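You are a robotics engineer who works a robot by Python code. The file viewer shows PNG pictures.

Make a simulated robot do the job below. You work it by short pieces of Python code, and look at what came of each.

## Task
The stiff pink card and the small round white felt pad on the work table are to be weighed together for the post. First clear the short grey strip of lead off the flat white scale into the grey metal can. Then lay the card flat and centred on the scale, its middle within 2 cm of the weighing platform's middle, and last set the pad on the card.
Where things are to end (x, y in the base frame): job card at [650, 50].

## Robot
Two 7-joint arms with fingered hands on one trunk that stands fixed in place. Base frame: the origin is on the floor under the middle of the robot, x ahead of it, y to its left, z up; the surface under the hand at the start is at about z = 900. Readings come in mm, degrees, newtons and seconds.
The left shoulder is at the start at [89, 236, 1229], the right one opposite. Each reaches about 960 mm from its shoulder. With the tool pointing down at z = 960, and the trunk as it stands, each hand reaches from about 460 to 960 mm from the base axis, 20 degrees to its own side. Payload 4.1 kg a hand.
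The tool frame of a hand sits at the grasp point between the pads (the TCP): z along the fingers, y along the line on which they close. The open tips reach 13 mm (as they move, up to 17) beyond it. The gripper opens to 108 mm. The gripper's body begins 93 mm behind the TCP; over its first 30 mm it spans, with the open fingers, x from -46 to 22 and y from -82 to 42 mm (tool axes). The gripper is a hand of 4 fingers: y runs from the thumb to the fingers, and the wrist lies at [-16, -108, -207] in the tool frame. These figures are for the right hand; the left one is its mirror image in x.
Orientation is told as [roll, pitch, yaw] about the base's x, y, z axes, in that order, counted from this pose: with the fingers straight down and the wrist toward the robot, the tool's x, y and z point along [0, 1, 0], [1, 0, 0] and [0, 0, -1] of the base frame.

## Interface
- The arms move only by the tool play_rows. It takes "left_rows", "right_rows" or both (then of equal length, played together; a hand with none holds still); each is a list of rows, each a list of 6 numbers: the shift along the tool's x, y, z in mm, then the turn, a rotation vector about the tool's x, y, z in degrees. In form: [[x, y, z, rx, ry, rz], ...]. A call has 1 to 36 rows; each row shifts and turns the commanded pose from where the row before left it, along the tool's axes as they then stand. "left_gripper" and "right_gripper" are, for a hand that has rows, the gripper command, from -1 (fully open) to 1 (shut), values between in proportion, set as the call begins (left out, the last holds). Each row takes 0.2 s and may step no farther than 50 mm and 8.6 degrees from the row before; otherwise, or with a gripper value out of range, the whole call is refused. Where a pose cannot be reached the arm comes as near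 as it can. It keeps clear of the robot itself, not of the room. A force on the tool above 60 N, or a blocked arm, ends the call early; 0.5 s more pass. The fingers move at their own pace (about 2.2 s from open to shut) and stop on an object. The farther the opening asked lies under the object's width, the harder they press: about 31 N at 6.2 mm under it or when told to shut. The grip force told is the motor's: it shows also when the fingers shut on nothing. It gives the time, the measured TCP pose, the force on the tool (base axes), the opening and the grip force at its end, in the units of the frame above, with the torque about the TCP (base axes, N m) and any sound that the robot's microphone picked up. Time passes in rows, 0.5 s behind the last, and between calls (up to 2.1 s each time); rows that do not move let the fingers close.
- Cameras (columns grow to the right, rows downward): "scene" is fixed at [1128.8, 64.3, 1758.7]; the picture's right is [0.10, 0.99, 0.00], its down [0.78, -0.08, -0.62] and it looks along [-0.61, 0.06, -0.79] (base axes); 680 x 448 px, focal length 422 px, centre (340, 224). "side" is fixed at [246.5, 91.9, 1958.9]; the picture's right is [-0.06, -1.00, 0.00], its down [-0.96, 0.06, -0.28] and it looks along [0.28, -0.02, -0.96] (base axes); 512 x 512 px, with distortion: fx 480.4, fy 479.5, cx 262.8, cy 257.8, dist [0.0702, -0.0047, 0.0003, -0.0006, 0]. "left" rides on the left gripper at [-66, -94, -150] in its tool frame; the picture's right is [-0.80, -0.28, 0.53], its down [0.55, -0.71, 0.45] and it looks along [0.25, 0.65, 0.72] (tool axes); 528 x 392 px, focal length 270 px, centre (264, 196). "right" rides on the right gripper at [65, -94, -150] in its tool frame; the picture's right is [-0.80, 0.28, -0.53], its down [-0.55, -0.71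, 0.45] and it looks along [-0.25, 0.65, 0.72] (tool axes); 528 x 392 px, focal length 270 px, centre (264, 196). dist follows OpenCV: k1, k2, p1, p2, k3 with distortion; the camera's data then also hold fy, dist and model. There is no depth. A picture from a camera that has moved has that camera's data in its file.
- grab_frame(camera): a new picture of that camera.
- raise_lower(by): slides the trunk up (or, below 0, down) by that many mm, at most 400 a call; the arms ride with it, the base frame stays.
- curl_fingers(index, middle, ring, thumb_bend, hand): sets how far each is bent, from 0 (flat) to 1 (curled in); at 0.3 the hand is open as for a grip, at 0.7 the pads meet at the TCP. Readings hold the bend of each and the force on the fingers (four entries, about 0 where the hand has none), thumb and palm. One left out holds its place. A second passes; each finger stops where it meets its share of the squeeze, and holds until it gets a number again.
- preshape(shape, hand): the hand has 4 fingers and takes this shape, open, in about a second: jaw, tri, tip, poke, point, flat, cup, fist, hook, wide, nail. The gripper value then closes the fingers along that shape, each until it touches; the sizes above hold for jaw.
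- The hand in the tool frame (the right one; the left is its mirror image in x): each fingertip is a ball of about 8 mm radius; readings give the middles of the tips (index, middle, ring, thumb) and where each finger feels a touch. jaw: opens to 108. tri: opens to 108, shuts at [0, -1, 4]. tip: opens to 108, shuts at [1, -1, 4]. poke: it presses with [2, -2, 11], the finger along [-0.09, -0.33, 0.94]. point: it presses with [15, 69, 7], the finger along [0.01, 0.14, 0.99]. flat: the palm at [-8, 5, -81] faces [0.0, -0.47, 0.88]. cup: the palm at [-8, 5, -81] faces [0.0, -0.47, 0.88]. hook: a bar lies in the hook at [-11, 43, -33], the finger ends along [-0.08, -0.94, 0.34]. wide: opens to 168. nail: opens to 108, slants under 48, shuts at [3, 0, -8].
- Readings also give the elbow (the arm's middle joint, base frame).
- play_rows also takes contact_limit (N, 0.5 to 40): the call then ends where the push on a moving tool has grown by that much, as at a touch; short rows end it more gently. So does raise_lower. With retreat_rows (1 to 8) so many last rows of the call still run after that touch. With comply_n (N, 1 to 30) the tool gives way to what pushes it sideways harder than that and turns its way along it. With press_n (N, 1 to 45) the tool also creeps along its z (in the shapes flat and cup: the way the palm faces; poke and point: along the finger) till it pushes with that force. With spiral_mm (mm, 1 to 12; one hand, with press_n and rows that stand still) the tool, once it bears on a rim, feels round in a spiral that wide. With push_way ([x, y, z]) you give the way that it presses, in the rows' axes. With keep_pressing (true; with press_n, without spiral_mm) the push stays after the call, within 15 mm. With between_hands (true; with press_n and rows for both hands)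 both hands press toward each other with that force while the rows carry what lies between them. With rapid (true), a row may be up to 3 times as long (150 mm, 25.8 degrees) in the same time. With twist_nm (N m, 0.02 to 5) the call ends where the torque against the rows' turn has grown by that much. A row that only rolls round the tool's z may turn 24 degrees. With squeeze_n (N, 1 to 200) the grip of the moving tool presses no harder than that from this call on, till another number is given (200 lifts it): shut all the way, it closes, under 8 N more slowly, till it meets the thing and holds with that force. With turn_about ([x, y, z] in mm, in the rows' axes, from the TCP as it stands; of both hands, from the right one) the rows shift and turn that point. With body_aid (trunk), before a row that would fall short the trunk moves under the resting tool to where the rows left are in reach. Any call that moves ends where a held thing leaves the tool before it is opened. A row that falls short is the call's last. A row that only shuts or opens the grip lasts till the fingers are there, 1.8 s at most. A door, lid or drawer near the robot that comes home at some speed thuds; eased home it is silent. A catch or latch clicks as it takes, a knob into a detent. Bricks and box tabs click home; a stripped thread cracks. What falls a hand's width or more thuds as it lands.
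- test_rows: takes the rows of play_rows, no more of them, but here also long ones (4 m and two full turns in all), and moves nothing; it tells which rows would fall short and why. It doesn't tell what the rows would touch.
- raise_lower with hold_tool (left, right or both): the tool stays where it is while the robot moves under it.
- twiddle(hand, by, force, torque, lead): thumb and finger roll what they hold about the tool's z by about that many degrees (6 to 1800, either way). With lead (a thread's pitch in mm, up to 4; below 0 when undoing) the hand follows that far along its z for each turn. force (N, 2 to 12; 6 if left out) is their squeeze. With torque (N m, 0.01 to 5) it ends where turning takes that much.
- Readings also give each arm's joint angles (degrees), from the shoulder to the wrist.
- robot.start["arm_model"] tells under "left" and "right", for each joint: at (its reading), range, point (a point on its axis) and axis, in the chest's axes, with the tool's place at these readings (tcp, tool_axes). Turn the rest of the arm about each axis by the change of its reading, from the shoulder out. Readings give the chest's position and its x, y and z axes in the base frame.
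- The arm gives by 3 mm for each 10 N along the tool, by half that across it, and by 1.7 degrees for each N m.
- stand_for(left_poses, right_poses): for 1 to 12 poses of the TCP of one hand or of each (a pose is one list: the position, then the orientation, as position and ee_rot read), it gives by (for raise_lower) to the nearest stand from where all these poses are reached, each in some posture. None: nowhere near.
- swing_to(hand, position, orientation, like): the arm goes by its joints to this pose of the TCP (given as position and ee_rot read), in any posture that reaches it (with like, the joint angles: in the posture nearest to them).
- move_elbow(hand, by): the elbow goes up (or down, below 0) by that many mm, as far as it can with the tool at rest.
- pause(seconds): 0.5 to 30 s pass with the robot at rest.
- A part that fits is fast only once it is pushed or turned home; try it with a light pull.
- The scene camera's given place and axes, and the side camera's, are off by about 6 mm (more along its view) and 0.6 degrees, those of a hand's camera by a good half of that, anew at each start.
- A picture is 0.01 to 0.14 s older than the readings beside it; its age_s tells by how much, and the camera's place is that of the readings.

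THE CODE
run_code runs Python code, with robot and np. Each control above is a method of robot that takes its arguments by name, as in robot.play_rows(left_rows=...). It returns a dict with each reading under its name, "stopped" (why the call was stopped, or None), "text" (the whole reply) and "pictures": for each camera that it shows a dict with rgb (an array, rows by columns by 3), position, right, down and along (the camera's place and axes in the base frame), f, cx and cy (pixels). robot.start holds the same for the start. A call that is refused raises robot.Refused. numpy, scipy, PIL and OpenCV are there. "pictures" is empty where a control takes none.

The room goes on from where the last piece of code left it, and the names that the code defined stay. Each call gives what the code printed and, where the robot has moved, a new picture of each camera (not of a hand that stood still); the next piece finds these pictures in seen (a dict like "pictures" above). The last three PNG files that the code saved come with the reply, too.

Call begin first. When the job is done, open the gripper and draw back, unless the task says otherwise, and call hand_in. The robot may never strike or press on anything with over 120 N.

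Request:
begin()

```text
The code runs in /workdir/runs/start0.
t: 0.0
left_position: [569.2, 363.1, 1264.1]
left_ee_rot: [0.1, 0.1, 0.0]
left_contact_force: [-0.5, 0.4, 0.3]
left_torque: [0.01, 0.03, 0.01]
left_width: 107.6
left_finger_force: 0.1
left_shape: jaw
left_bend: [0.3, 0.3, 0.3, 0.3]
left_finger forces: [0.1, 0.1, 0.1, 0.0, 0.0, 0.1]
left_fingertips: [[-9.4, 61.5, 3.8], [9.6, 61.1, 4.6], [27.2, 61.5, 0.5], [6.7, -61.4, 2.4]]
left_joint angles: [61.6, 81.5, -20.3, 122.2, 82.8, -97.5, 52.1]
left_elbow: [255.4, 578.1, 1275.5]
right_position: [541.0, -232.9, 1238.8]
right_ee_rot: [0.0, 0.1, 0.0]
right_contact_force: [-0.5, 1.0, 0.6]
right_torque: [-0.01, 0.01, 0.0]
right_width: 107.8
right_finger_force: 0.1
right_shape: jaw
right_bend: [0.3, 0.3, 0.3, 0.3]
right_finger forces: [0.0, 0.0, 0.1, 0.0, 0.1, 0.0]
right_fingertips: [[9.4, 61.0, 4.4], [-9.9, 62.2, 4.3], [-28.0, 62.4, -0.3], [-6.9, -60.8, 1.8]]
right_joint angles: [91.6, 79.8, -54.7, 112.4, -94.4, 88.1, -125.1]
right_elbow: [292.0, -536.5, 1359.3]
trunk travel left (down, up): [-725.0, 215.0]
chest position: [3.9, 0.0, 1217.5]
chest axes: [[1.0, 0.0004, -0.0035], [-0.0004, 1.0, -0.0003], [0.0035, 0.0003, 1.0]]
at 0 s; pictures: scene, right, left, side
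```

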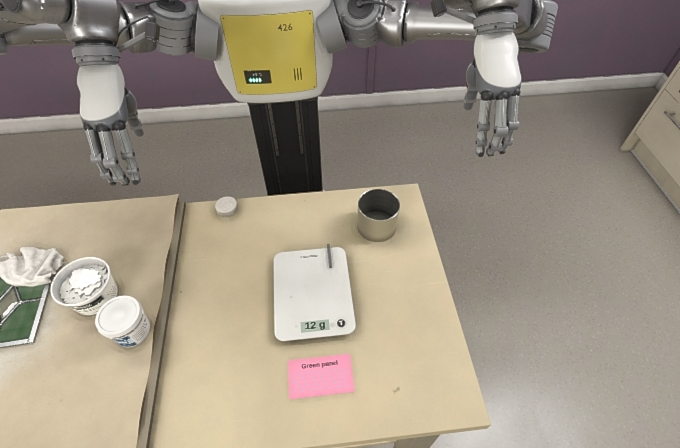

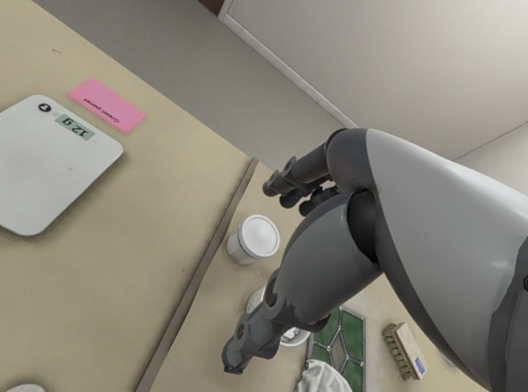

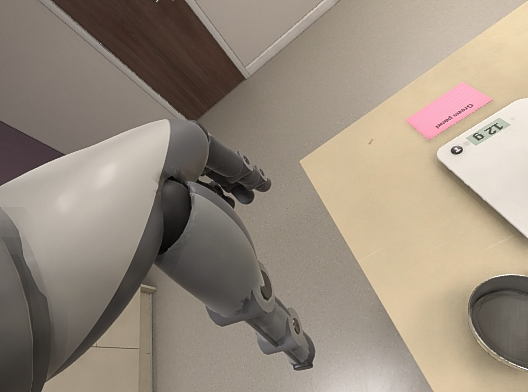

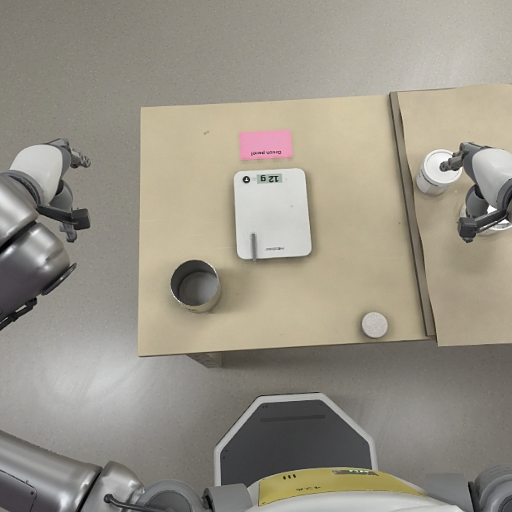

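```python
from PIL import Image
import cv2, json
P=robot.start['pictures']
for k,v in P.items():
    print(k,{a:(b if a!='rgb' else b.shape) for a,b in v.items()})
print([k for k in robot.start])
print(robot.start['arm_model'])
def crop(p,box,s,name):
    im=Image.fromarray(p['rgb']).crop(box)
    im=im.resize((im.width*s,im.height*s),Image.BICUBIC); im.save(name)
crop(P['scene'],(200,170,420,420),4,'a.png')
crop(P['side'],(160,110,400,350),4,'b.png')
```

```text
scene {'position': array([1128.8,   64.3, 1758.7]), 'right': array([0.1017, 0.9948, 0.    ]), 'down': array([ 0.7822, -0.08  , -0.6179]), 'along': array([-0.6147,  0.0628, -0.7863]), 'f': 422.5, 'cx': 340.0, 'cy': 224.0, 'age_s': 0.1, 'rgb': (448, 680, 3)}
right {'position': array([ 448.1, -167.7, 1387.3]), 'right': array([ 0.2842, -0.7979,  0.5315]), 'down': array([-0.7063, -0.5492, -0.4468]), 'along': array([ 0.6484, -0.2484, -0.7196]), 'f': 270.5, 'cx': 264.0, 'cy': 196.0, 'age_s': 0.039, 'rgb': (392, 528, 3)}
left {'position': array([ 474.3,  297. , 1415.9]), 'right': array([-0.2829, -0.7979, -0.5323]), 'down': array([-0.7075,  0.5483, -0.446 ]), 'along': array([ 0.6477,  0.2504, -0.7196]), 'f': 270.5, 'cx': 264.0, 'cy': 196.0, 'age_s': 0.014, 'rgb': (392, 528, 3)}
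side {'position': array([ 246.5,   91.9, 1958.9]), 'right': array([-0.0603, -0.9982,  0.    ]), 'down': array([-0.9571,  0.0579, -0.2839]), 'along': array([ 0.2834, -0.0171, -0.9589]), 'f': 480.4, 'cx': 262.8, 'cy': 257.8, 'fy': 479.5, 'dist': array([ 0.0702, -0.0047,  0.0003, -0.0006,  0.    ]), 'model': 'radial', 'age_s': 0.063, 'rgb': (512, 512, 3)}
['stopped', 'text', 't', 'left_position', 'left_ee_rot', 'left_contact_force', 'left_torque', 'left_width', 'left_finger_force', 'left_shape', 'left_bend', 'left_finger forces', 'left_fingertips', 'left_joint angles', 'left_elbow', 'right_position', 'right_ee_rot', 'right_contact_force', 'right_torque', 'right_width', 'right_finger_force', 'right_shape', 'right_bend', 'right_finger forces', 'right_fingertips', 'right_joint angles', 'right_elbow', 'trunk travel left (down, up)', 'chest position', 'chest axes', 'pictures', 'arm_model']
{'left': {'at': [61.56, 81.52, -20.31, 122.24, 82.77, -97.49, 52.1], 'range': [[-66.0, 170.0], [-23.0, 147.0], [-147.0, 147.0], [2.0, 144.0], [-164.0, 164.0], [-115.0, 115.0], [-172.0, 172.0]], 'point': [[65.7, 165.3, 0.6], [84.8, 235.5, 11.6], [128.5, 341.4, 19.7], [253.2, 577.7, 57.8], [318.3, 513.8, 119.8], [450.2, 378.2, 257.1], [483.5, 378.2, 213.3]], 'axis': [[0.001, -0.9552, -0.2958], [0.4732, -0.2601, 0.8417], [-0.3806, -0.922, -0.071], [0.5809, -0.1787, -0.7941], [-0.4055, 0.7824, -0.4726], [-0.6271, -0.6143, -0.479], [-0.6066, -0.0006, 0.795]], 'slides': [False, False, False, False, False, False, False], 'tcp': [559.7, 362.2, 50.8], 'tool_axes': [[-0.0004, 1.0, 0.0005], [1.0, 0.0004, 0.006], [0.006, 0.0005, -1.0]]}, 'right': {'at': [91.61, 79.76, -54.67, 112.39, -94.42, 88.09, -125.13], 'range': [[-66.0, 170.0], [-23.0, 147.0], [-147.0, 147.0], [2.0, 144.0], [-164.0, 164.0], [-115.0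, 115.0], [-172.0, 172.0]], 'point': [[65.7, -166.1, 0.5], [87.3, -233.1, 21.9], [140.1, -330.0, 53.6], [285.5, -539.4, 142.2], [357.9, -471.3, 189.9], [422.8, -250.4, 230.2], [456.1, -250.3, 186.5]], 'axis': [[-0.001, -0.9554, 0.2952], [0.0315, -0.2951, -0.955], [0.4595, -0.8442, 0.276], [-0.539, -0.018, 0.8421], [0.4778, 0.8169, 0.3232], [-0.6501, 0.5762, -0.4953], [0.6064, 0.0007, -0.7952]], 'slides': [False, False, False, False, False, False, False], 'tcp': [532.2, -234.0, 23.9], 'tool_axes': [[0.0003, 1.0, 0.0011], [1.0, -0.0003, 0.0057], [0.0057, 0.0011, -1.0]]}}
at 0 s; pictures: a.png, b.png
```

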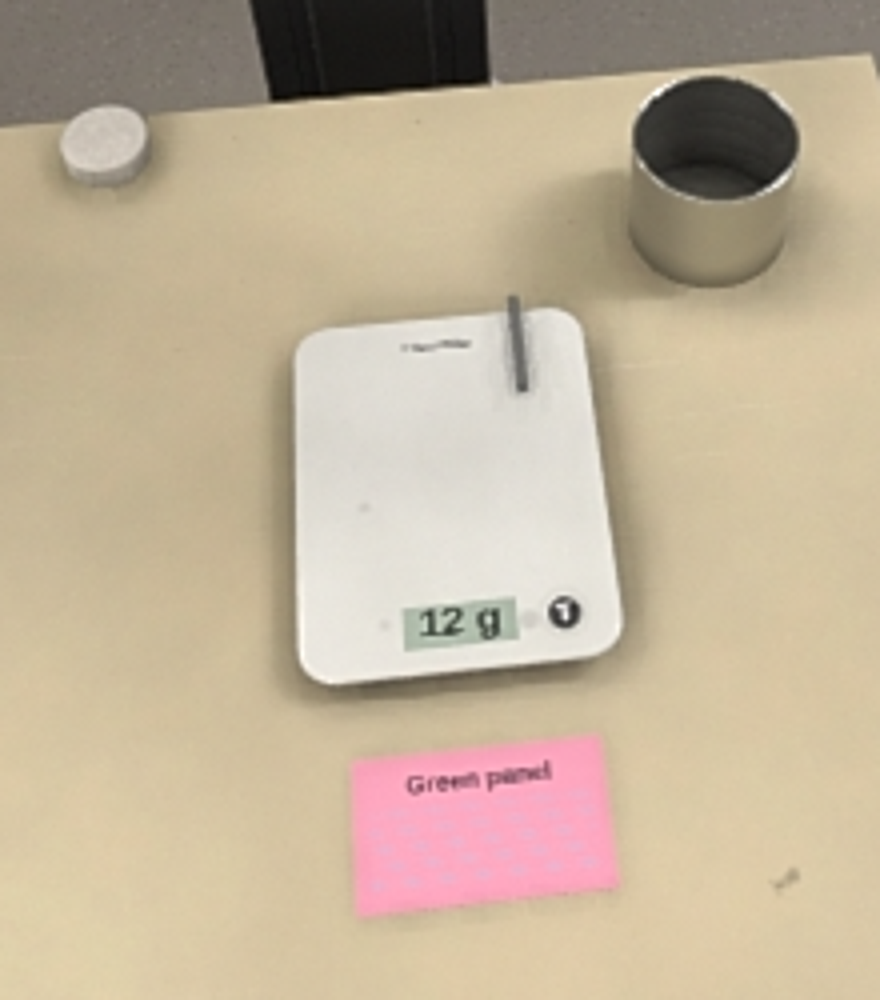

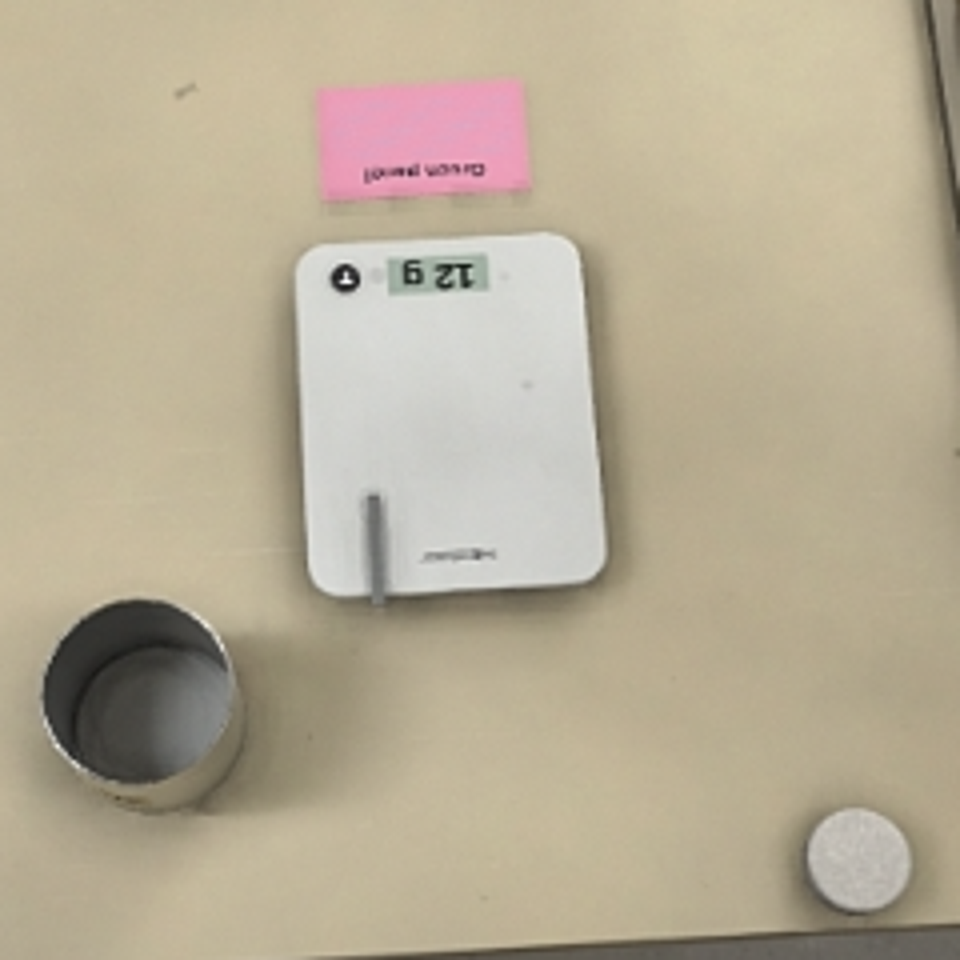

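```python
from scipy.spatial.transform import Rotation as Rot
np.set_printoptions(precision=1,suppress=True)
def ray(p,u,v):
    fx=p['f']; fy=p.get('fy',fx)
    if 'dist' in p:
        K=np.array([[fx,0,p['cx']],[0,fy,p['cy']],[0,0,1.]])
        x,y=cv2.undistortPoints(np.array([[[u,v]]],float),K,np.array(p['dist'],float))[0,0]
    else: x=(u-p['cx'])/fx; y=(v-p['cy'])/fy
    d=np.array(p['along'])+x*np.array(p['right'])+y*np.array(p['down'])
    return np.array(p['position'],float),d/np.linalg.norm(d)
def onz(p,u,v,z):
    o,d=ray(p,u,v); return o+d*(z-o[2])/d[2]
def tri(*obs):
    A=np.zeros((3,3));b=np.zeros(3);rs=[]
    for p,u,v in obs:
        o,d=ray(p,u,v);M=np.eye(3)-np.outer(d,d);A+=M;b+=M@o;rs.append((o,M))
    X=np.linalg.solve(A,b)
    return X,np.array([np.linalg.norm(M@(X-o)) for o,M in rs])
def proj(p,X):
    d=np.array(X,float)-p['position']; z=d@p['along']; x=d@p['right']/z;y=d@p['down']/z
    if 'dist' in p:
        k1,k2,p1,p2,k3=p['dist'];r2=x*x+y*y;s=1+k1*r2+k2*r2*r2+k3*r2**3
        x,y=x*s+2*p1*x*y+p2*(r2+2*x*x),y*s+p1*(r2+2*y*y)+2*p2*x*y
    return np.array([p['cx']+p['f']*x,p['cy']+p.get('fy',p['f'])*y])
sc=lambda u,v:(P['scene'],200+u/4,170+v/4)
sd=lambda u,v:(P['side'],160+u/4,110+v/4)
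pts={'card near-left':((602,734),(322,201)),'card near-right':((352,761),(532,190)),'card far-left':((620,888),(318,89)),'card far-right':((358,917),(524,79)),
'strip near':((513,296),(378,606)),'strip far':((522,388),(373,494)),'pad':((105,141),(859,860)),'can top':((715,137),(137,692)),'T':((564,611),(345,278)),
'spot':((364,508),(527,385)),'mark':((786,880),(186,91)),
'disp1':((403,609),(489,291)),'disp2':((519,639),(388,257))}
for k,(a,b) in pts.items(): print(k,*tri(sc(*a),sd(*b)))
print('corner',*tri((P['scene'],489,427),(P['side'],141,107)))
print('corner',*tri((P['scene'],417,183.5),(P['side'],137.5,355)))
crop(P['right'],(0,60,180,250),5,'a.png')
crop(P['left'],(380,70,528,392),4,'b.png')
```

```text
card near-left [805.2 115.5 911.1] [3.5 3.5]
card near-right [805.5 -12.2 909.3] [2.9 2.9]
card far-left [881.9 114.8 909.9] [4. 4.]
card far-right [881.9 -12.4 908. ] [3.8 3.8]
strip near [541.9  94.3 934.3] [1.7 1.7]
strip far [607.6  93.7 935.2] [2. 2.]
pad [ 387.  -156.6  927. ] [0.1 0.1]
can top [485.1 220.3 999. ] [2.2 2.2]
T [744.4 103.2 930. ] [2.5 2.5]
spot [671.4   0.9 927.6] [1.6 1.6]
mark [886.1 195.9 908.9] [4.1 4.1]
disp1 [732.7  19.  926. ] [2.2 2.2]
disp2 [757.   77.7 928.7] [3. 3.]
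corner [968.8 355.8 905.9] [3.7 3.7]
corner [355.6 352.3 920.8] [2.1 2.1]
at 0 s; pictures: a.png, b.png
```

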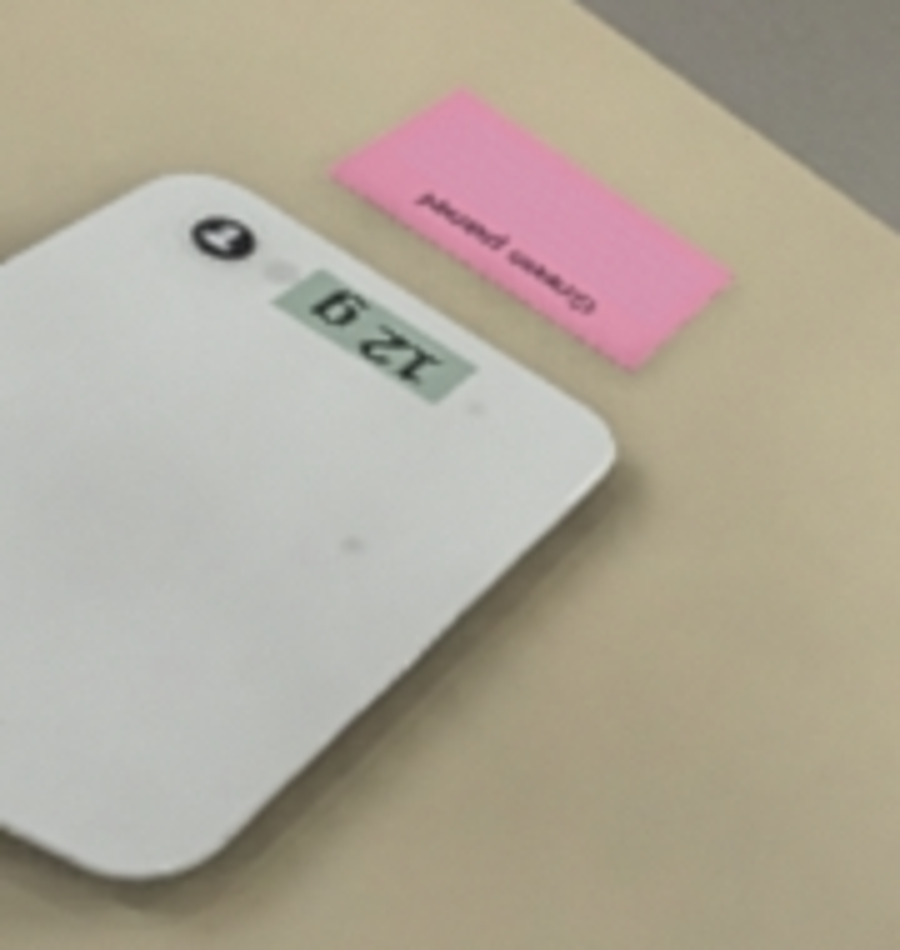

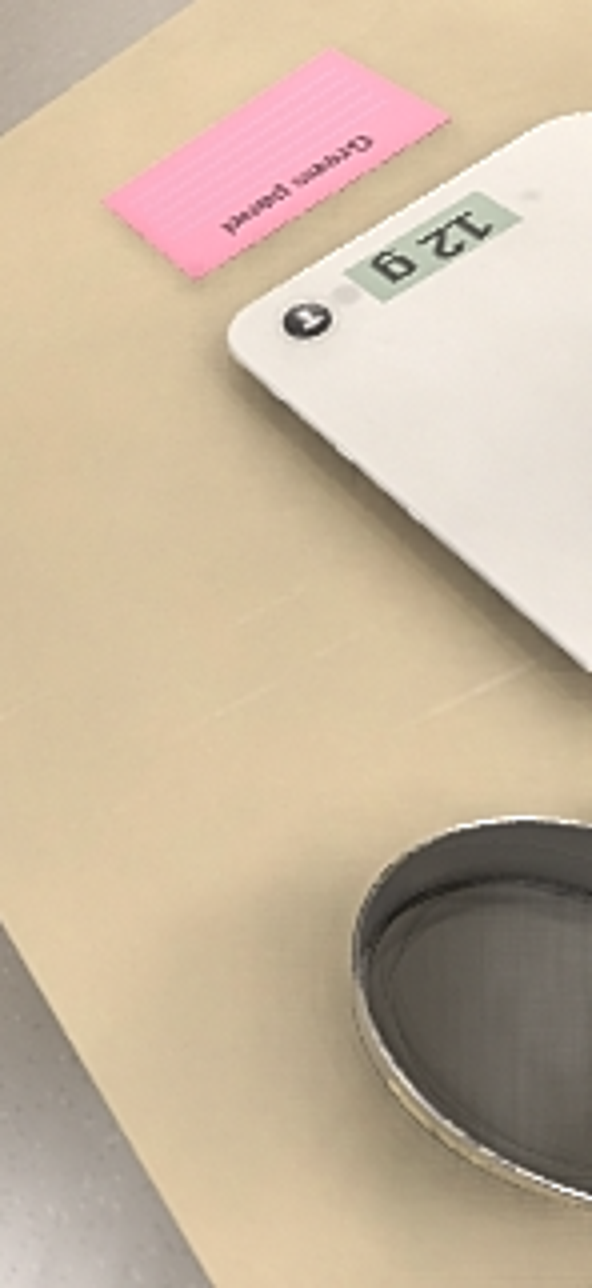

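```python
R0=np.array([[0,1,0],[1,0,0],[0,0,-1.]]).T
def Rm(rpy): return Rot.from_euler('xyz',rpy,degrees=True).as_matrix()@R0
def rpy_of(R): return Rot.from_matrix(R@R0.T).as_euler('xyz',degrees=True)
S=dict(robot.start)
def upd(r):
    for k,v in r.items():
        if k!='pictures': S[k]=v
    return r
def pose(h): return np.array(S[h+'_position'],float),Rm(S[h+'_ee_rot'])
def mkrows(p0,Ra,p1,Rb,step=30,astep=6,nmin=1):
    p0=np.array(p0,float);p1=np.array(p1,float)
    rv=Rot.from_matrix(Ra.T@Rb).as_rotvec()
    n=int(max(nmin,np.ceil(np.linalg.norm(p1-p0)/step),np.ceil(np.degrees(np.linalg.norm(rv))/astep)))
    rows=[];R=Ra.copy();dR=Rot.from_rotvec(rv/n).as_matrix()
    for i in range(n):
        rows.append([float(x) for x in list(R.T@(p1-p0)/n)+list(np.degrees(rv/n))]);R=R@dR
    return rows
def rows_to(h,pos,rot=None,**k):
    p,R=pose(h)
    Rb=R if rot is None else (rot if np.shape(rot)==(3,3) else Rm(rot))
    return mkrows(p,R,pos,Rb,**k)
def rep(h,r=None):
    print('t',S['t'],'stop',S.get('stopped'),'|',h,S[h+'_position'],S[h+'_ee_rot'],'F',S[h+'_contact_force'],'w',S[h+'_width'],'ff',S[h+'_finger_force'],S[h+'_finger forces'])
def play(h,rows,grip=None,**k):
    a={h+'_rows':rows}
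    if grip is not None:a[h+'_gripper']=float(grip)
    r=upd(robot.play_rows(**a,**k)); rep(h); return r
def go(h,pos,rot=None,grip=None,step=30,astep=6,nmin=1,**k):
    rows=rows_to(h,pos,rot,step=step,astep=astep,nmin=nmin)
    while rows:
        r=play(h,rows[:36],grip,**k); rows=rows[36:]
        if r['stopped']: break
    return r
def test(h,pos,rot=None,**k):
    r=robot.test_rows(**{h+'_rows':rows_to(h,pos,rot,**k)[:36]}); print(r['text']); return r
Z=[0,0,0,0,0,0]
test('left',[575,94,1080],[0,0,-90])
for ps in ([[575,94,922,0,0,-90],[485,220,1010,0,0,-90]],[[843,51,905,0,0,-90]],[[940,51,905,0,0,0]],[[843,340,905,0,0,-90]]):
    print(robot.stand_for(left_poses=ps)['text'])
```

```text
every row is in reach
left fingertips at the last pose, as now bent (base frame): [[564.0, 32.0, 1078.0], [583.0, 31.0, 1078.0], [601.0, 31.0, 1082.0], [580.0, 154.0, 1080.0]]
by: 0.0
by: None
by: None
by: None
at 0 s; pictures: scene, side
```

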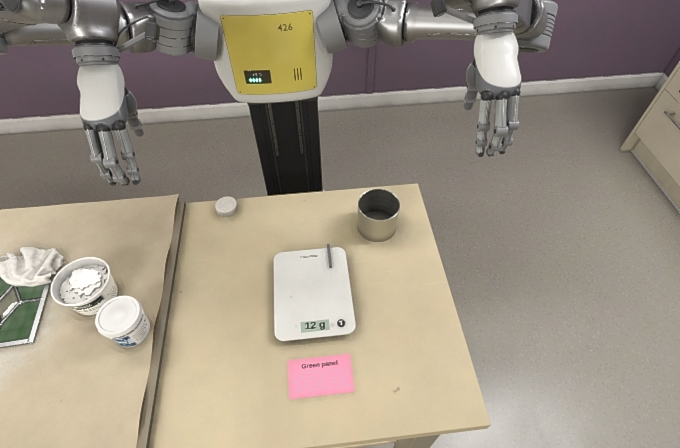

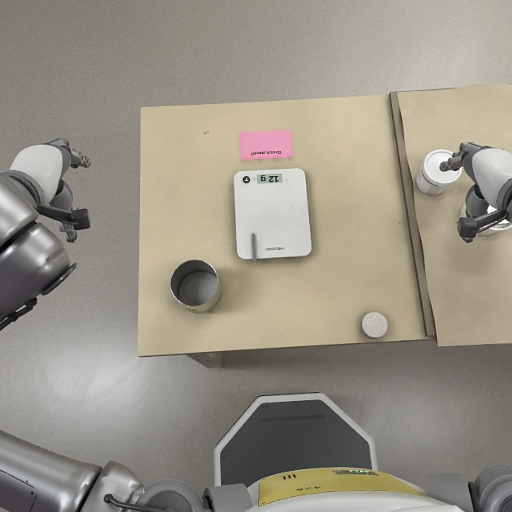

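```python
r=go('left',[575,110,1080],[0,0,-90])
r=upd(robot.preshape(shape='nail',hand='left')); print(r['text'])
```

```text
t 4.1 stop None | left [574.1, 108.6, 1080.8] [0.1, 0.1, -90.0] F [0.4, -0.5, -0.1] w 107.6 ff 0.0 [0.0, 0.1, 0.1, 0.0, 0.1, 0.1]
t: 5.0
left_position: [574.2, 108.7, 1082.3]
left_ee_rot: [0.1, 0.1, -89.9]
left_contact_force: [-0.1, 0.0, 0.5]
left_torque: [-0.01, 0.0, -0.03]
left_width: 102.5
left_finger_force: 0.2
left_shape: nail
left_bend: [0.3, 0.9, 0.94, 0.31]
left_finger forces: [0.1, 0.0, 0.0, 0.1, 0.0, 0.0]
left_fingertips: [[-0.1, 61.4, 3.0], [10.3, -3.6, -46.2], [26.7, -7.0, -57.2], [6.7, -61.4, 2.4]]
left_joint angles: [58.9, 48.5, -31.6, 114.4, 97.8, -85.2, -18.4]
left_elbow: [392.5, 455.5, 1142.3]
right_position: [541.2, -233.6, 1237.6]
right_ee_rot: [0.0, 0.1, 0.0]
right_contact_force: [0.1, 0.7, -0.1]
right_torque: [-0.05, 0.01, 0.01]
right_width: 107.8
right_finger_force: 0.0
right_shape: jaw
right_bend: [0.3, 0.3, 0.3, 0.3]
right_finger forces: [0.0, 0.0, 0.0, 0.0, 0.0, 0.1]
right_fingertips: [[9.4, 61.0, 4.4], [-9.9, 62.2, 4.3], [-28.0, 62.4, -0.3], [-6.9, -60.8, 1.8]]
right_joint angles: [91.6, 79.8, -54.6, 112.4, -94.4, 88.2, -125.2]
right_elbow: [292.1, -538.2, 1360.1]
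trunk travel left (down, up): [-725.0, 215.0]
chest position: [4.1, -0.4, 1217.2]
chest axes: [[1.0, 0.0, -0.0041], [0.0, 1.0, 0.0004], [0.0041, -0.0004, 1.0]]
at 5 s; pictures: scene, left, side
```

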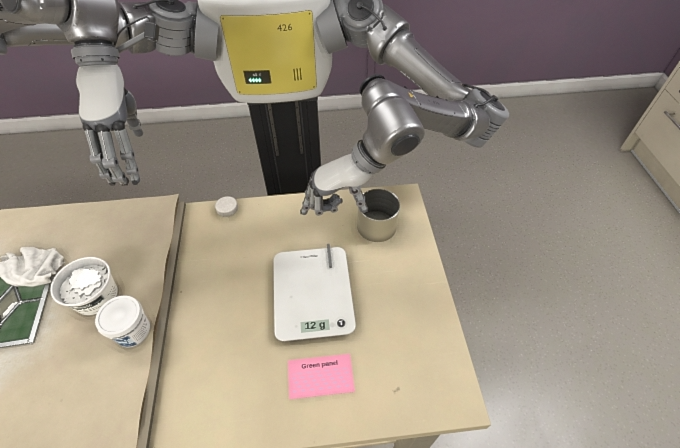

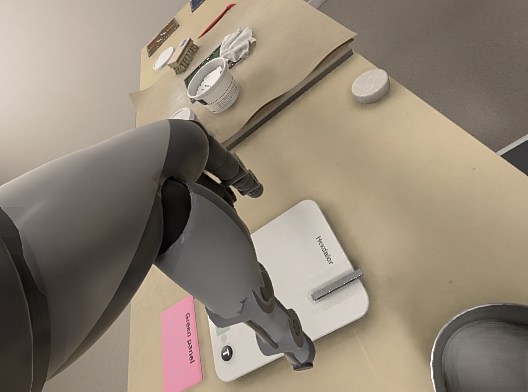

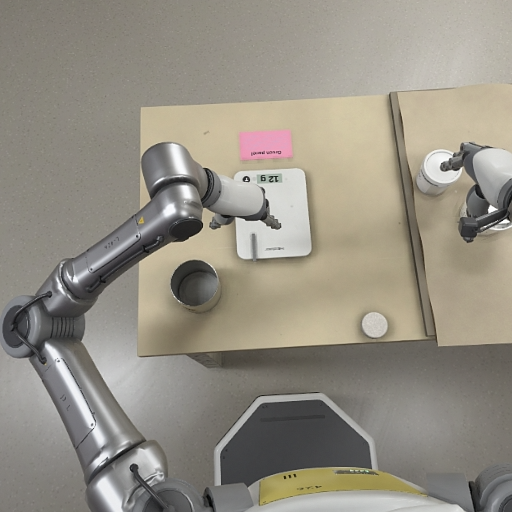

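```python
V={'L1':seen['left']}
crop(V['L1'],(290,240,390,330),8,'a.png')
r=go('left',[572,94,985],[0,0,-90],grip=0.5,step=15)
r=play('left',[Z]*3)
print(r['text'])
V['L2']=r['pictures']['left']
crop(V['L2'],(200,130,400,330),5,'b.png')
```

```text
t 6.9 stop None | left [571.0, 94.5, 982.8] [-0.1, 0.0, -90.0] F [-0.3, -0.2, 0.2] w 28.5 ff 6.6 [0.1, 0.0, 0.1, 0.1, 0.0, 0.0]
t 7.7 stop None | left [571.0, 94.4, 983.1] [0.0, 0.0, -90.0] F [-0.5, 0.0, 0.2] w 27.9 ff 0.1 [0.0, 0.0, 0.0, 0.1, 0.1, 0.0]
t: 7.7
left_position: [571.0, 94.4, 983.1]
left_ee_rot: [0.0, 0.0, -90.0]
left_contact_force: [-0.5, 0.0, 0.2]
left_mean force: [0.02, 0.31, -0.17]
left_torque: [0.01, 0.03, -0.02]
left_width: 27.9
left_finger_force: 0.1
left_shape: nail
left_bend: [0.68, 0.93, 0.95, 0.29]
left_finger forces: [0.0, 0.0, 0.0, 0.1, 0.1, 0.0]
left_fingertips: [[-1.2, 21.0, -8.1], [10.7, -3.9, -51.8], [26.8, -6.7, -58.7], [-0.4, -22.0, -9.0]]
left_joint angles: [50.8, 45.2, -37.2, 114.8, 88.5, -79.2, -22.1]
left_elbow: [369.3, 449.7, 1082.0]
right_position: [541.2, -233.7, 1237.5]
right_ee_rot: [0.1, 0.1, 0.0]
right_contact_force: [-0.4, -0.4, 0.1]
right_mean force: [-0.21, 0.27, -0.12]
right_torque: [0.04, 0.01, 0.02]
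right_width: 107.8
right_finger_force: 0.0
right_shape: jaw
right_bend: [0.3, 0.3, 0.3, 0.3]
right_finger forces: [0.1, 0.1, 0.0, 0.1, 0.0, 0.1]
right_fingertips: [[9.4, 61.0, 4.4], [-9.9, 62.2, 4.3], [-28.0, 62.4, -0.3], [-6.9, -60.8, 1.8]]
right_joint angles: [91.6, 79.8, -54.6, 112.4, -94.4, 88.2, -125.2]
right_elbow: [292.1, -538.2, 1360.1]
left joints allow a turn about the tool's z of: [170.0, -160.0]
trunk travel left (down, up): [-725.0, 215.0]
chest position: [4.1, -0.5, 1217.2]
chest axes: [[1.0, 0.0, -0.004], [0.0, 1.0, 0.0004], [0.004, -0.0004, 1.0]]
Traceback (most recent call last):
  File "code5", line 7, in <module>
    V['L2']=r['pictures']['left']
            ~~~~~~~~~~~~~^^^^^^^^
KeyError: 'left'
at 8 s; pictures: scene, left, side, a.png
```

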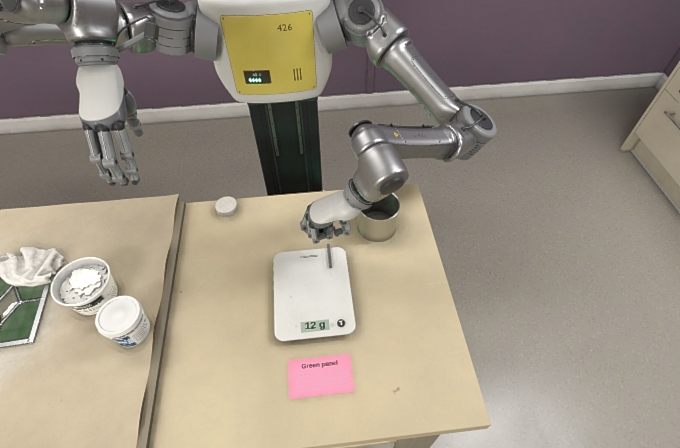

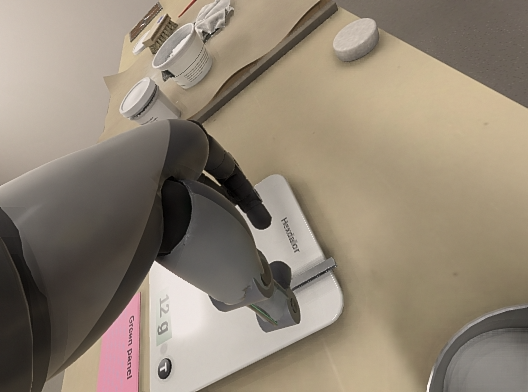

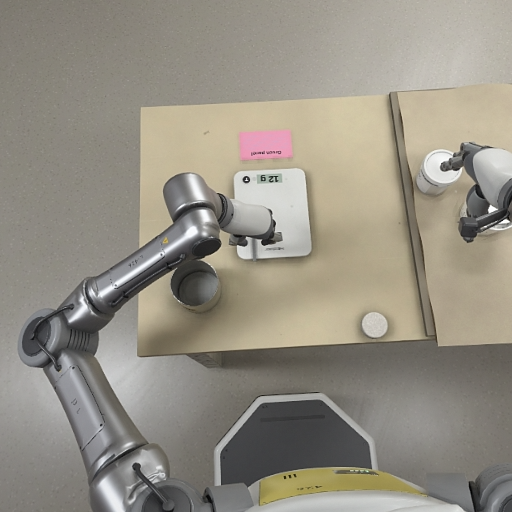

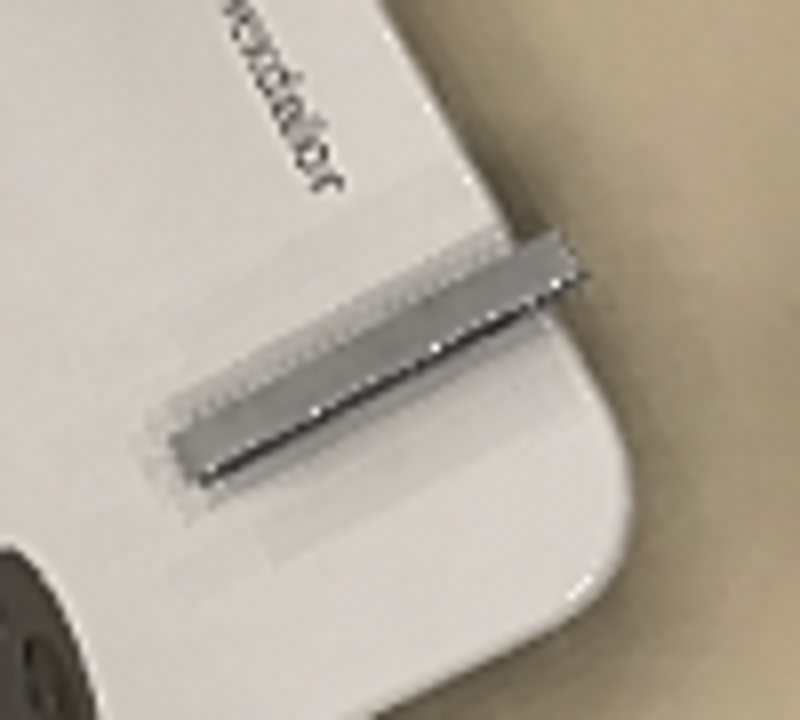

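```python
V['L2']=seen['left']
crop(V['L2'],(240,200,360,340),8,'b.png')
crop(V['L2'],(90,280,210,392),8,'a.png')
crop(V['L1'],(150,280,270,392),8,'c.png')
for k in ('L1','L2'): print({a:b for a,b in V[k].items() if a!='rgb'})
```

```text
{'position': array([ 507.8,  203.6, 1231.9]), 'right': array([-0.8,  0.3, -0.5]), 'down': array([ 0.6,  0.7, -0.4]), 'along': array([ 0.3, -0.6, -0.7]), 'f': 270.5, 'cx': 264.0, 'cy': 196.0, 'age_s': 0.034}
{'position': array([ 505.6,  188.4, 1135.5]), 'right': array([-0.8,  0.3, -0.5]), 'down': array([ 0.5,  0.7, -0.4]), 'along': array([ 0.2, -0.7, -0.7]), 'f': 270.5, 'cx': 264.0, 'cy': 196.0, 'age_s': 0.044}
at 8 s; pictures: b.png, a.png, c.png
```

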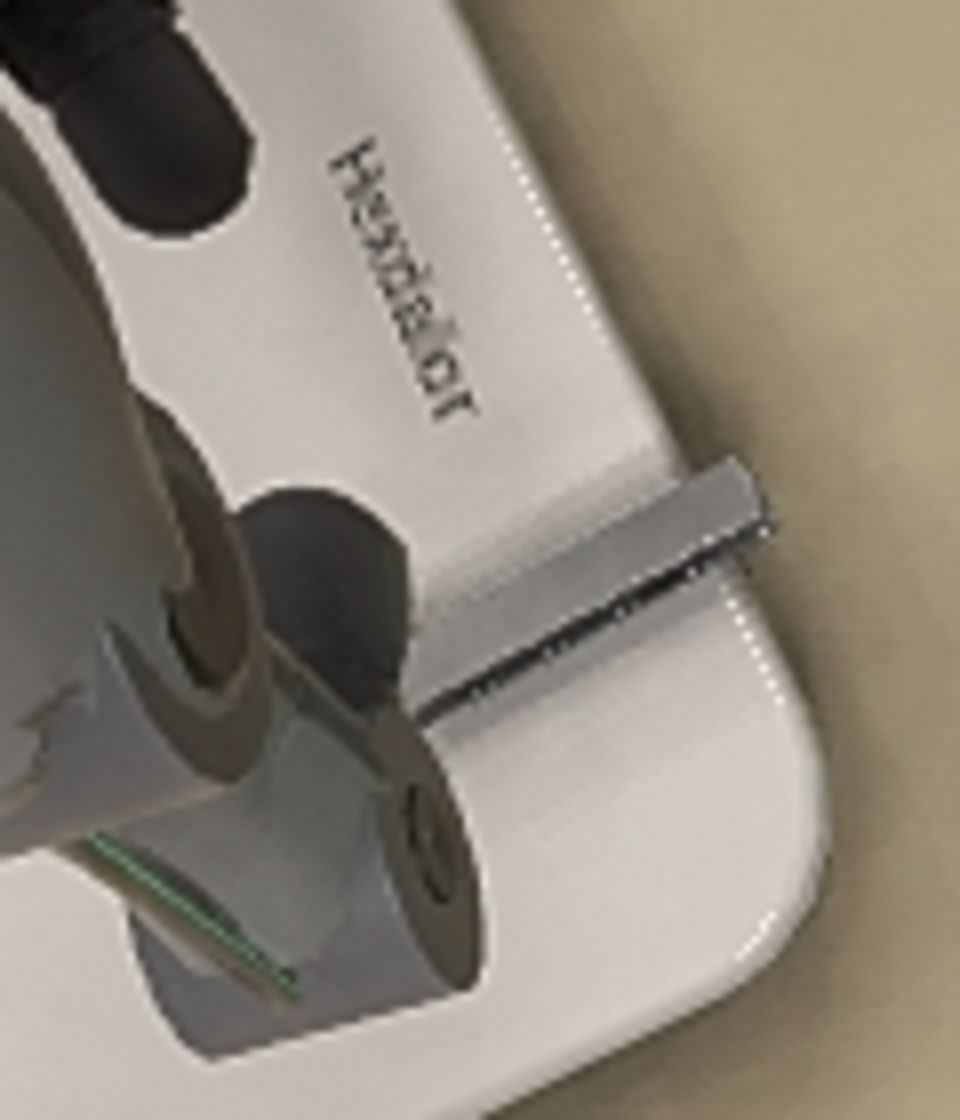

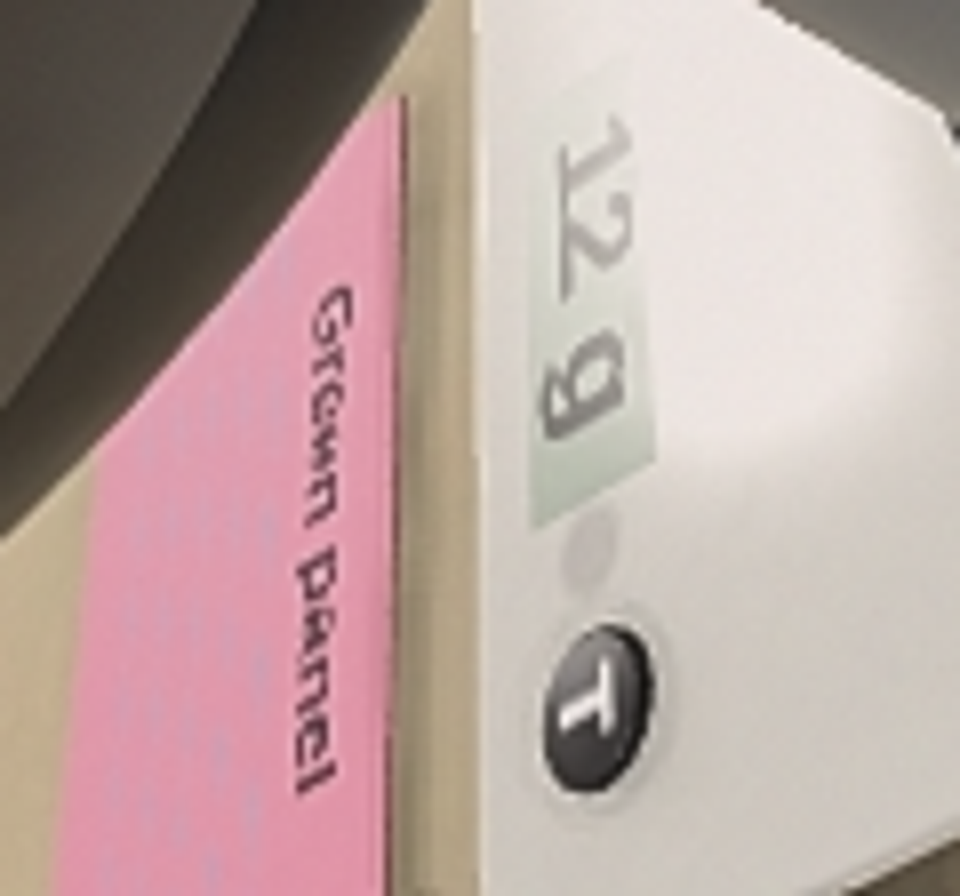

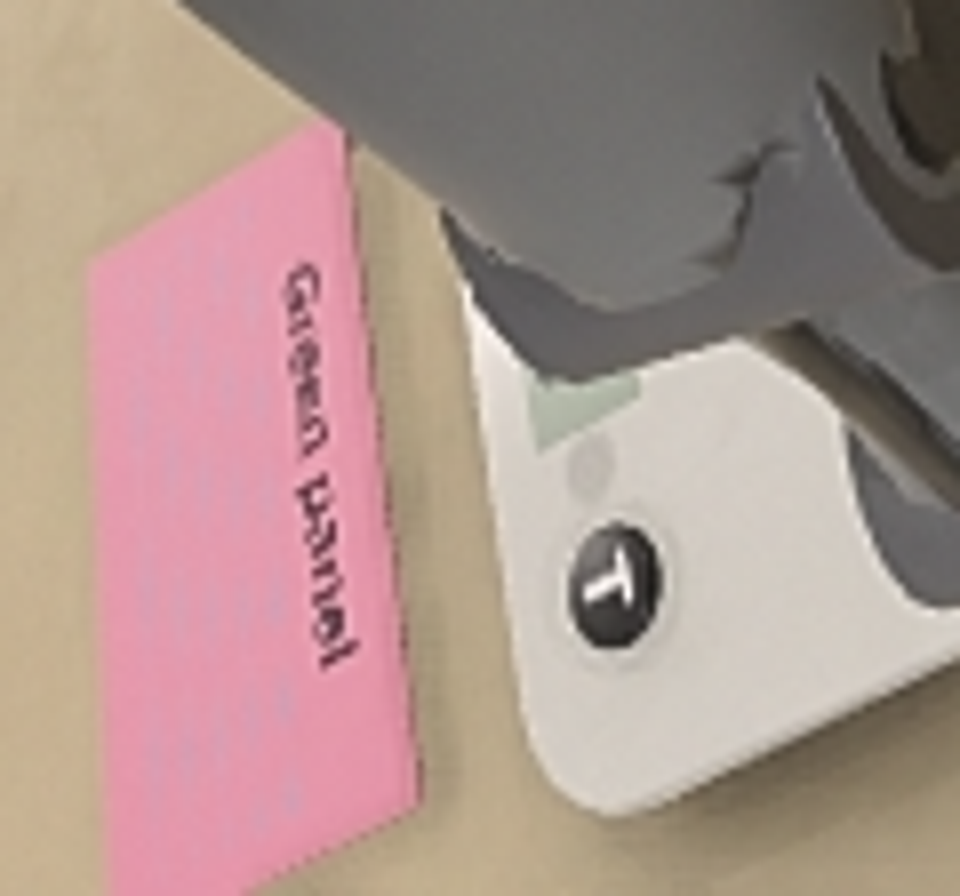

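```python
l1=lambda u,v:(V['L1'],290+u/8,240+v/8)
l2=lambda u,v:(V['L2'],240+u/8,200+v/8)
l1c=lambda u,v:(V['L1'],150+u/8,280+v/8)
l2a=lambda u,v:(V['L2'],90+u/8,280+v/8)
l0=lambda u,v:(P['left'],380+u/4,70+v/4)
r0=lambda u,v:(P['right'],0+u/5,60+v/5)
print('strip near a',*tri(l1(556,229),l2(735,455)))
print('strip near b',*tri(l1(584,270),l2(768,513)))
print('T',*tri(l1c(615,585),l2a(599,707),l0(307,320)))
print('T',*tri(l1c(615,585),l2a(599,707),l0(307,320),r0(223,238)))
print('disp2',*tri(l1c(538,455),l2a(533,530),l0(344,270)))
print('disp2',*tri(l1c(538,455),l2a(533,530),l0(344,270),r0(320,268)))
print('card nl',*tri(l1c(420,803),l0(196,281)),*tri(l1c(420,803),l0(196,281),r0(329,174)))
print('card fr',*tri(l1c(86,268),l0(331,46)),*tri(l1c(86,268),l0(331,46),r0(736,276)))
print('card nr',*tri(l2a(400,95),l0(452,119)),*tri(l2a(400,95),l0(452,119),r0(637,372)))
print('card fl',*tri(l0(102,202),r0(463,89)))
for z in (918,922,926):
    print(z,[onz(*l1(*a),z) for a in ((556,229),(584,270),(168,440),(198,478))],[onz(*l2(*a),z) for a in ((735,455),(768,513))])
```

```text
strip near a [541.6 100.9 937.6] [0.3 0.3]
strip near b [541.3 107.2 937.2] [0.1 0.1]
T [746.8 103.7 918.2] [4.  2.6 6.6]
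T [749.5 102.8 916. ] [4.6 2.8 6.3 2.4]
disp2 [760.1  77.5 915.7] [4.7 2.7 7.3]
disp2 [761.2  77.3 915.5] [5.1 2.8 7.1 2.2]
card nl [799.9 116.8 911.2] [5. 5.] [810.4 112.7 899.3] [5.8 4.8 2.2]
card fr [892.2 -18.9 892.3] [5.7 5.7] [884.8 -13.4 901.3] [6.1 5.6 1.7]
card nr [815.1 -18.5 894.2] [4. 4.] [811.8 -15.  899.4] [4.2 4.3 2.3]
card fl [881.8 110.1 906. ] [0.4 0.4]
918 [array([544.1,  94.2, 918. ]), array([543.6, 101. , 918. ]), array([609.4,  94.1, 918. ]), array([607.4, 101. , 918. ])] [array([545.,  92., 918.]), array([544.7,  99.2, 918. ])]
922 [array([543.7,  95.6, 922. ]), array([543.2, 102.3, 922. ]), array([608.1,  95.5, 922. ]), array([606.1, 102.3, 922. ])] [array([544.2,  93.8, 922. ]), array([544. , 100.9, 922. ])]
926 [array([543.2,  97. , 926. ]), array([542.7, 103.6, 926. ]), array([606.8,  96.9, 926. ]), array([604.8, 103.6, 926. ])] [array([543.5,  95.6, 926. ]), array([543.3, 102.5, 926. ])]
at 8 s; pictures: none, as the robot has not moved
```

```python
def grab(c):
    r=robot.grab_frame(camera=c); return r['pictures'][c]
r=go('left',[576,97,945],[0,0,-90],step=10,contact_limit=3)
V['L3']=grab('left')
p=V['L3']
print(p['position'])
im=p['rgb'].copy()
crop(p,(220,170,380,330),6,'a.png')
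pp,R=pose('left')
for t in S['left_fingertips']: print(proj(p,pp+R@np.array(t)))
print(proj(p,pp))
```

```text
t 9.6 stop None | left [576.0, 95.5, 945.6] [-0.1, -0.1, -90.0] F [-0.1, 0.4, -0.3] w 27.9 ff 0.1 [0.0, 0.0, 0.0, 0.0, 0.0, 0.1]
[ 511.1  190.  1097.8]
[254.6 221.6]
[205.3 237.4]
[175.3 252.4]
[271.  275.5]
[267.7 250.3]
at 10 s; pictures: scene, left, side, a.png
```

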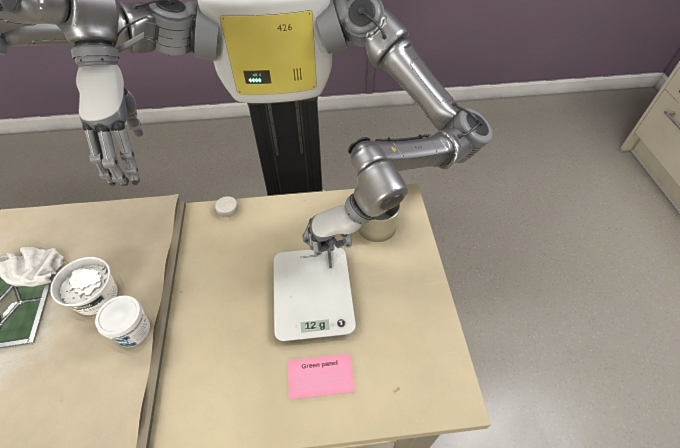

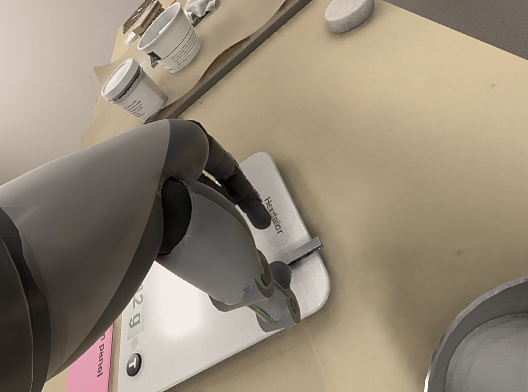

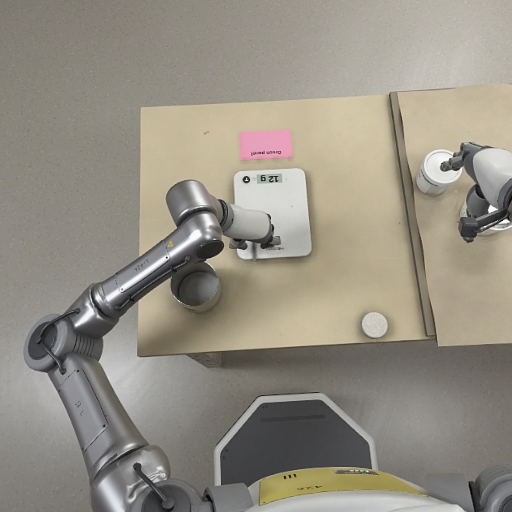

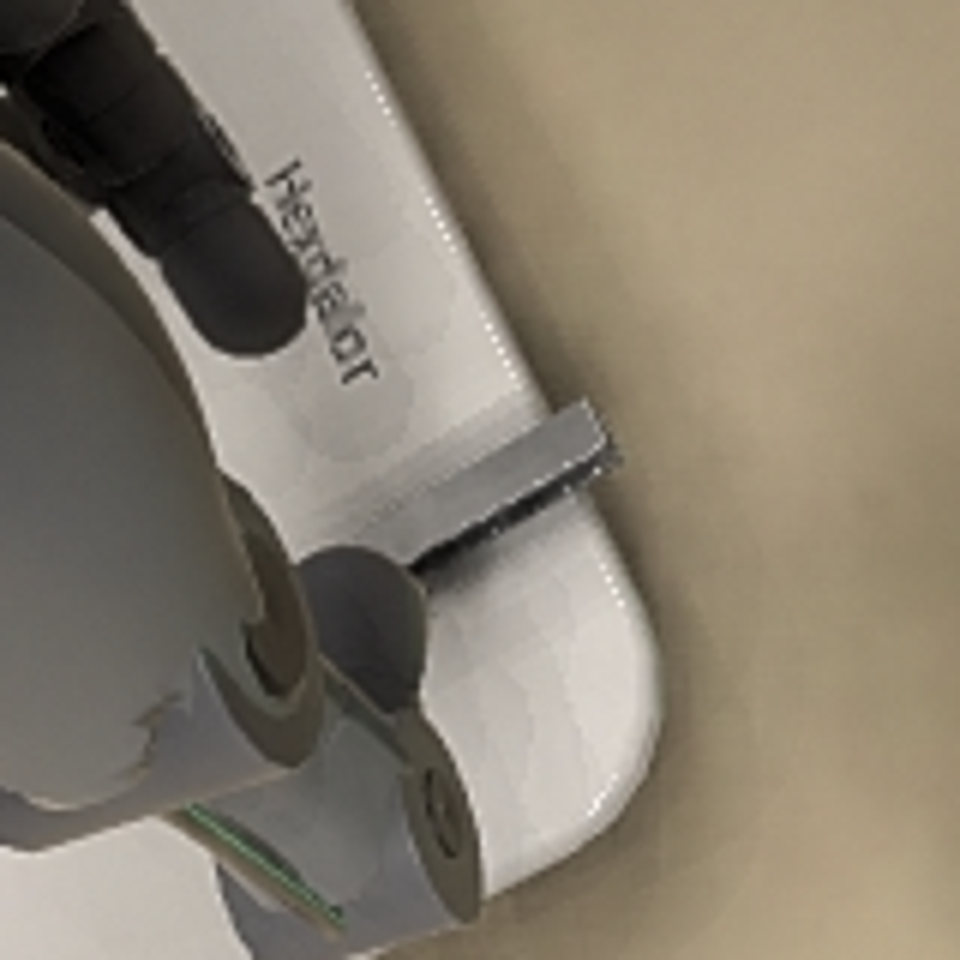

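```python
l3=lambda u,v:(V['L3'],220+u/6,170+v/6)
print('a',*tri(l1(556,229),l2(735,455),l3(586,399)))
print('b',*tri(l1(584,270),l2(768,513),l3(608,440)))
for z in (918,922,926,930):
    print(z,[onz(*l3(*a),z) for a in ((586,399),(608,440),(622,465))])
r=go('left',[576,97,932],[0,0,-90],step=3,contact_limit=2)
V['L4']=grab('left')
crop(V['L4'],(220,170,380,330),6,'a.png')
```

```text
a [542.4  99.6 933.9] [0.2 0.5 0.5]
b [541.5 107.4 937.6] [0.1 0.3 0.5]
918 [array([545.8,  91.1, 918. ]), array([545.7,  97.4, 918. ]), array([545.6, 101.1, 918. ])]
922 [array([545.1,  93.3, 922. ]), array([545. ,  99.4, 922. ]), array([544.8, 103.1, 922. ])]
926 [array([544.3,  95.5, 926. ]), array([544.2, 101.5, 926. ]), array([544.1, 105.1, 926. ])]
930 [array([543.5,  97.7, 930. ]), array([543.4, 103.6, 930. ]), array([543.3, 107.1, 930. ])]
t 10.9 stop None | left [576.2, 98.0, 933.4] [-0.1, -0.1, -89.9] F [0.0, 0.3, 1.1] w 27.7 ff 0.1 [0.0, 0.0, 0.0, 0.0, 0.0, 0.0]
at 11 s; pictures: scene, left, side, a.png
```

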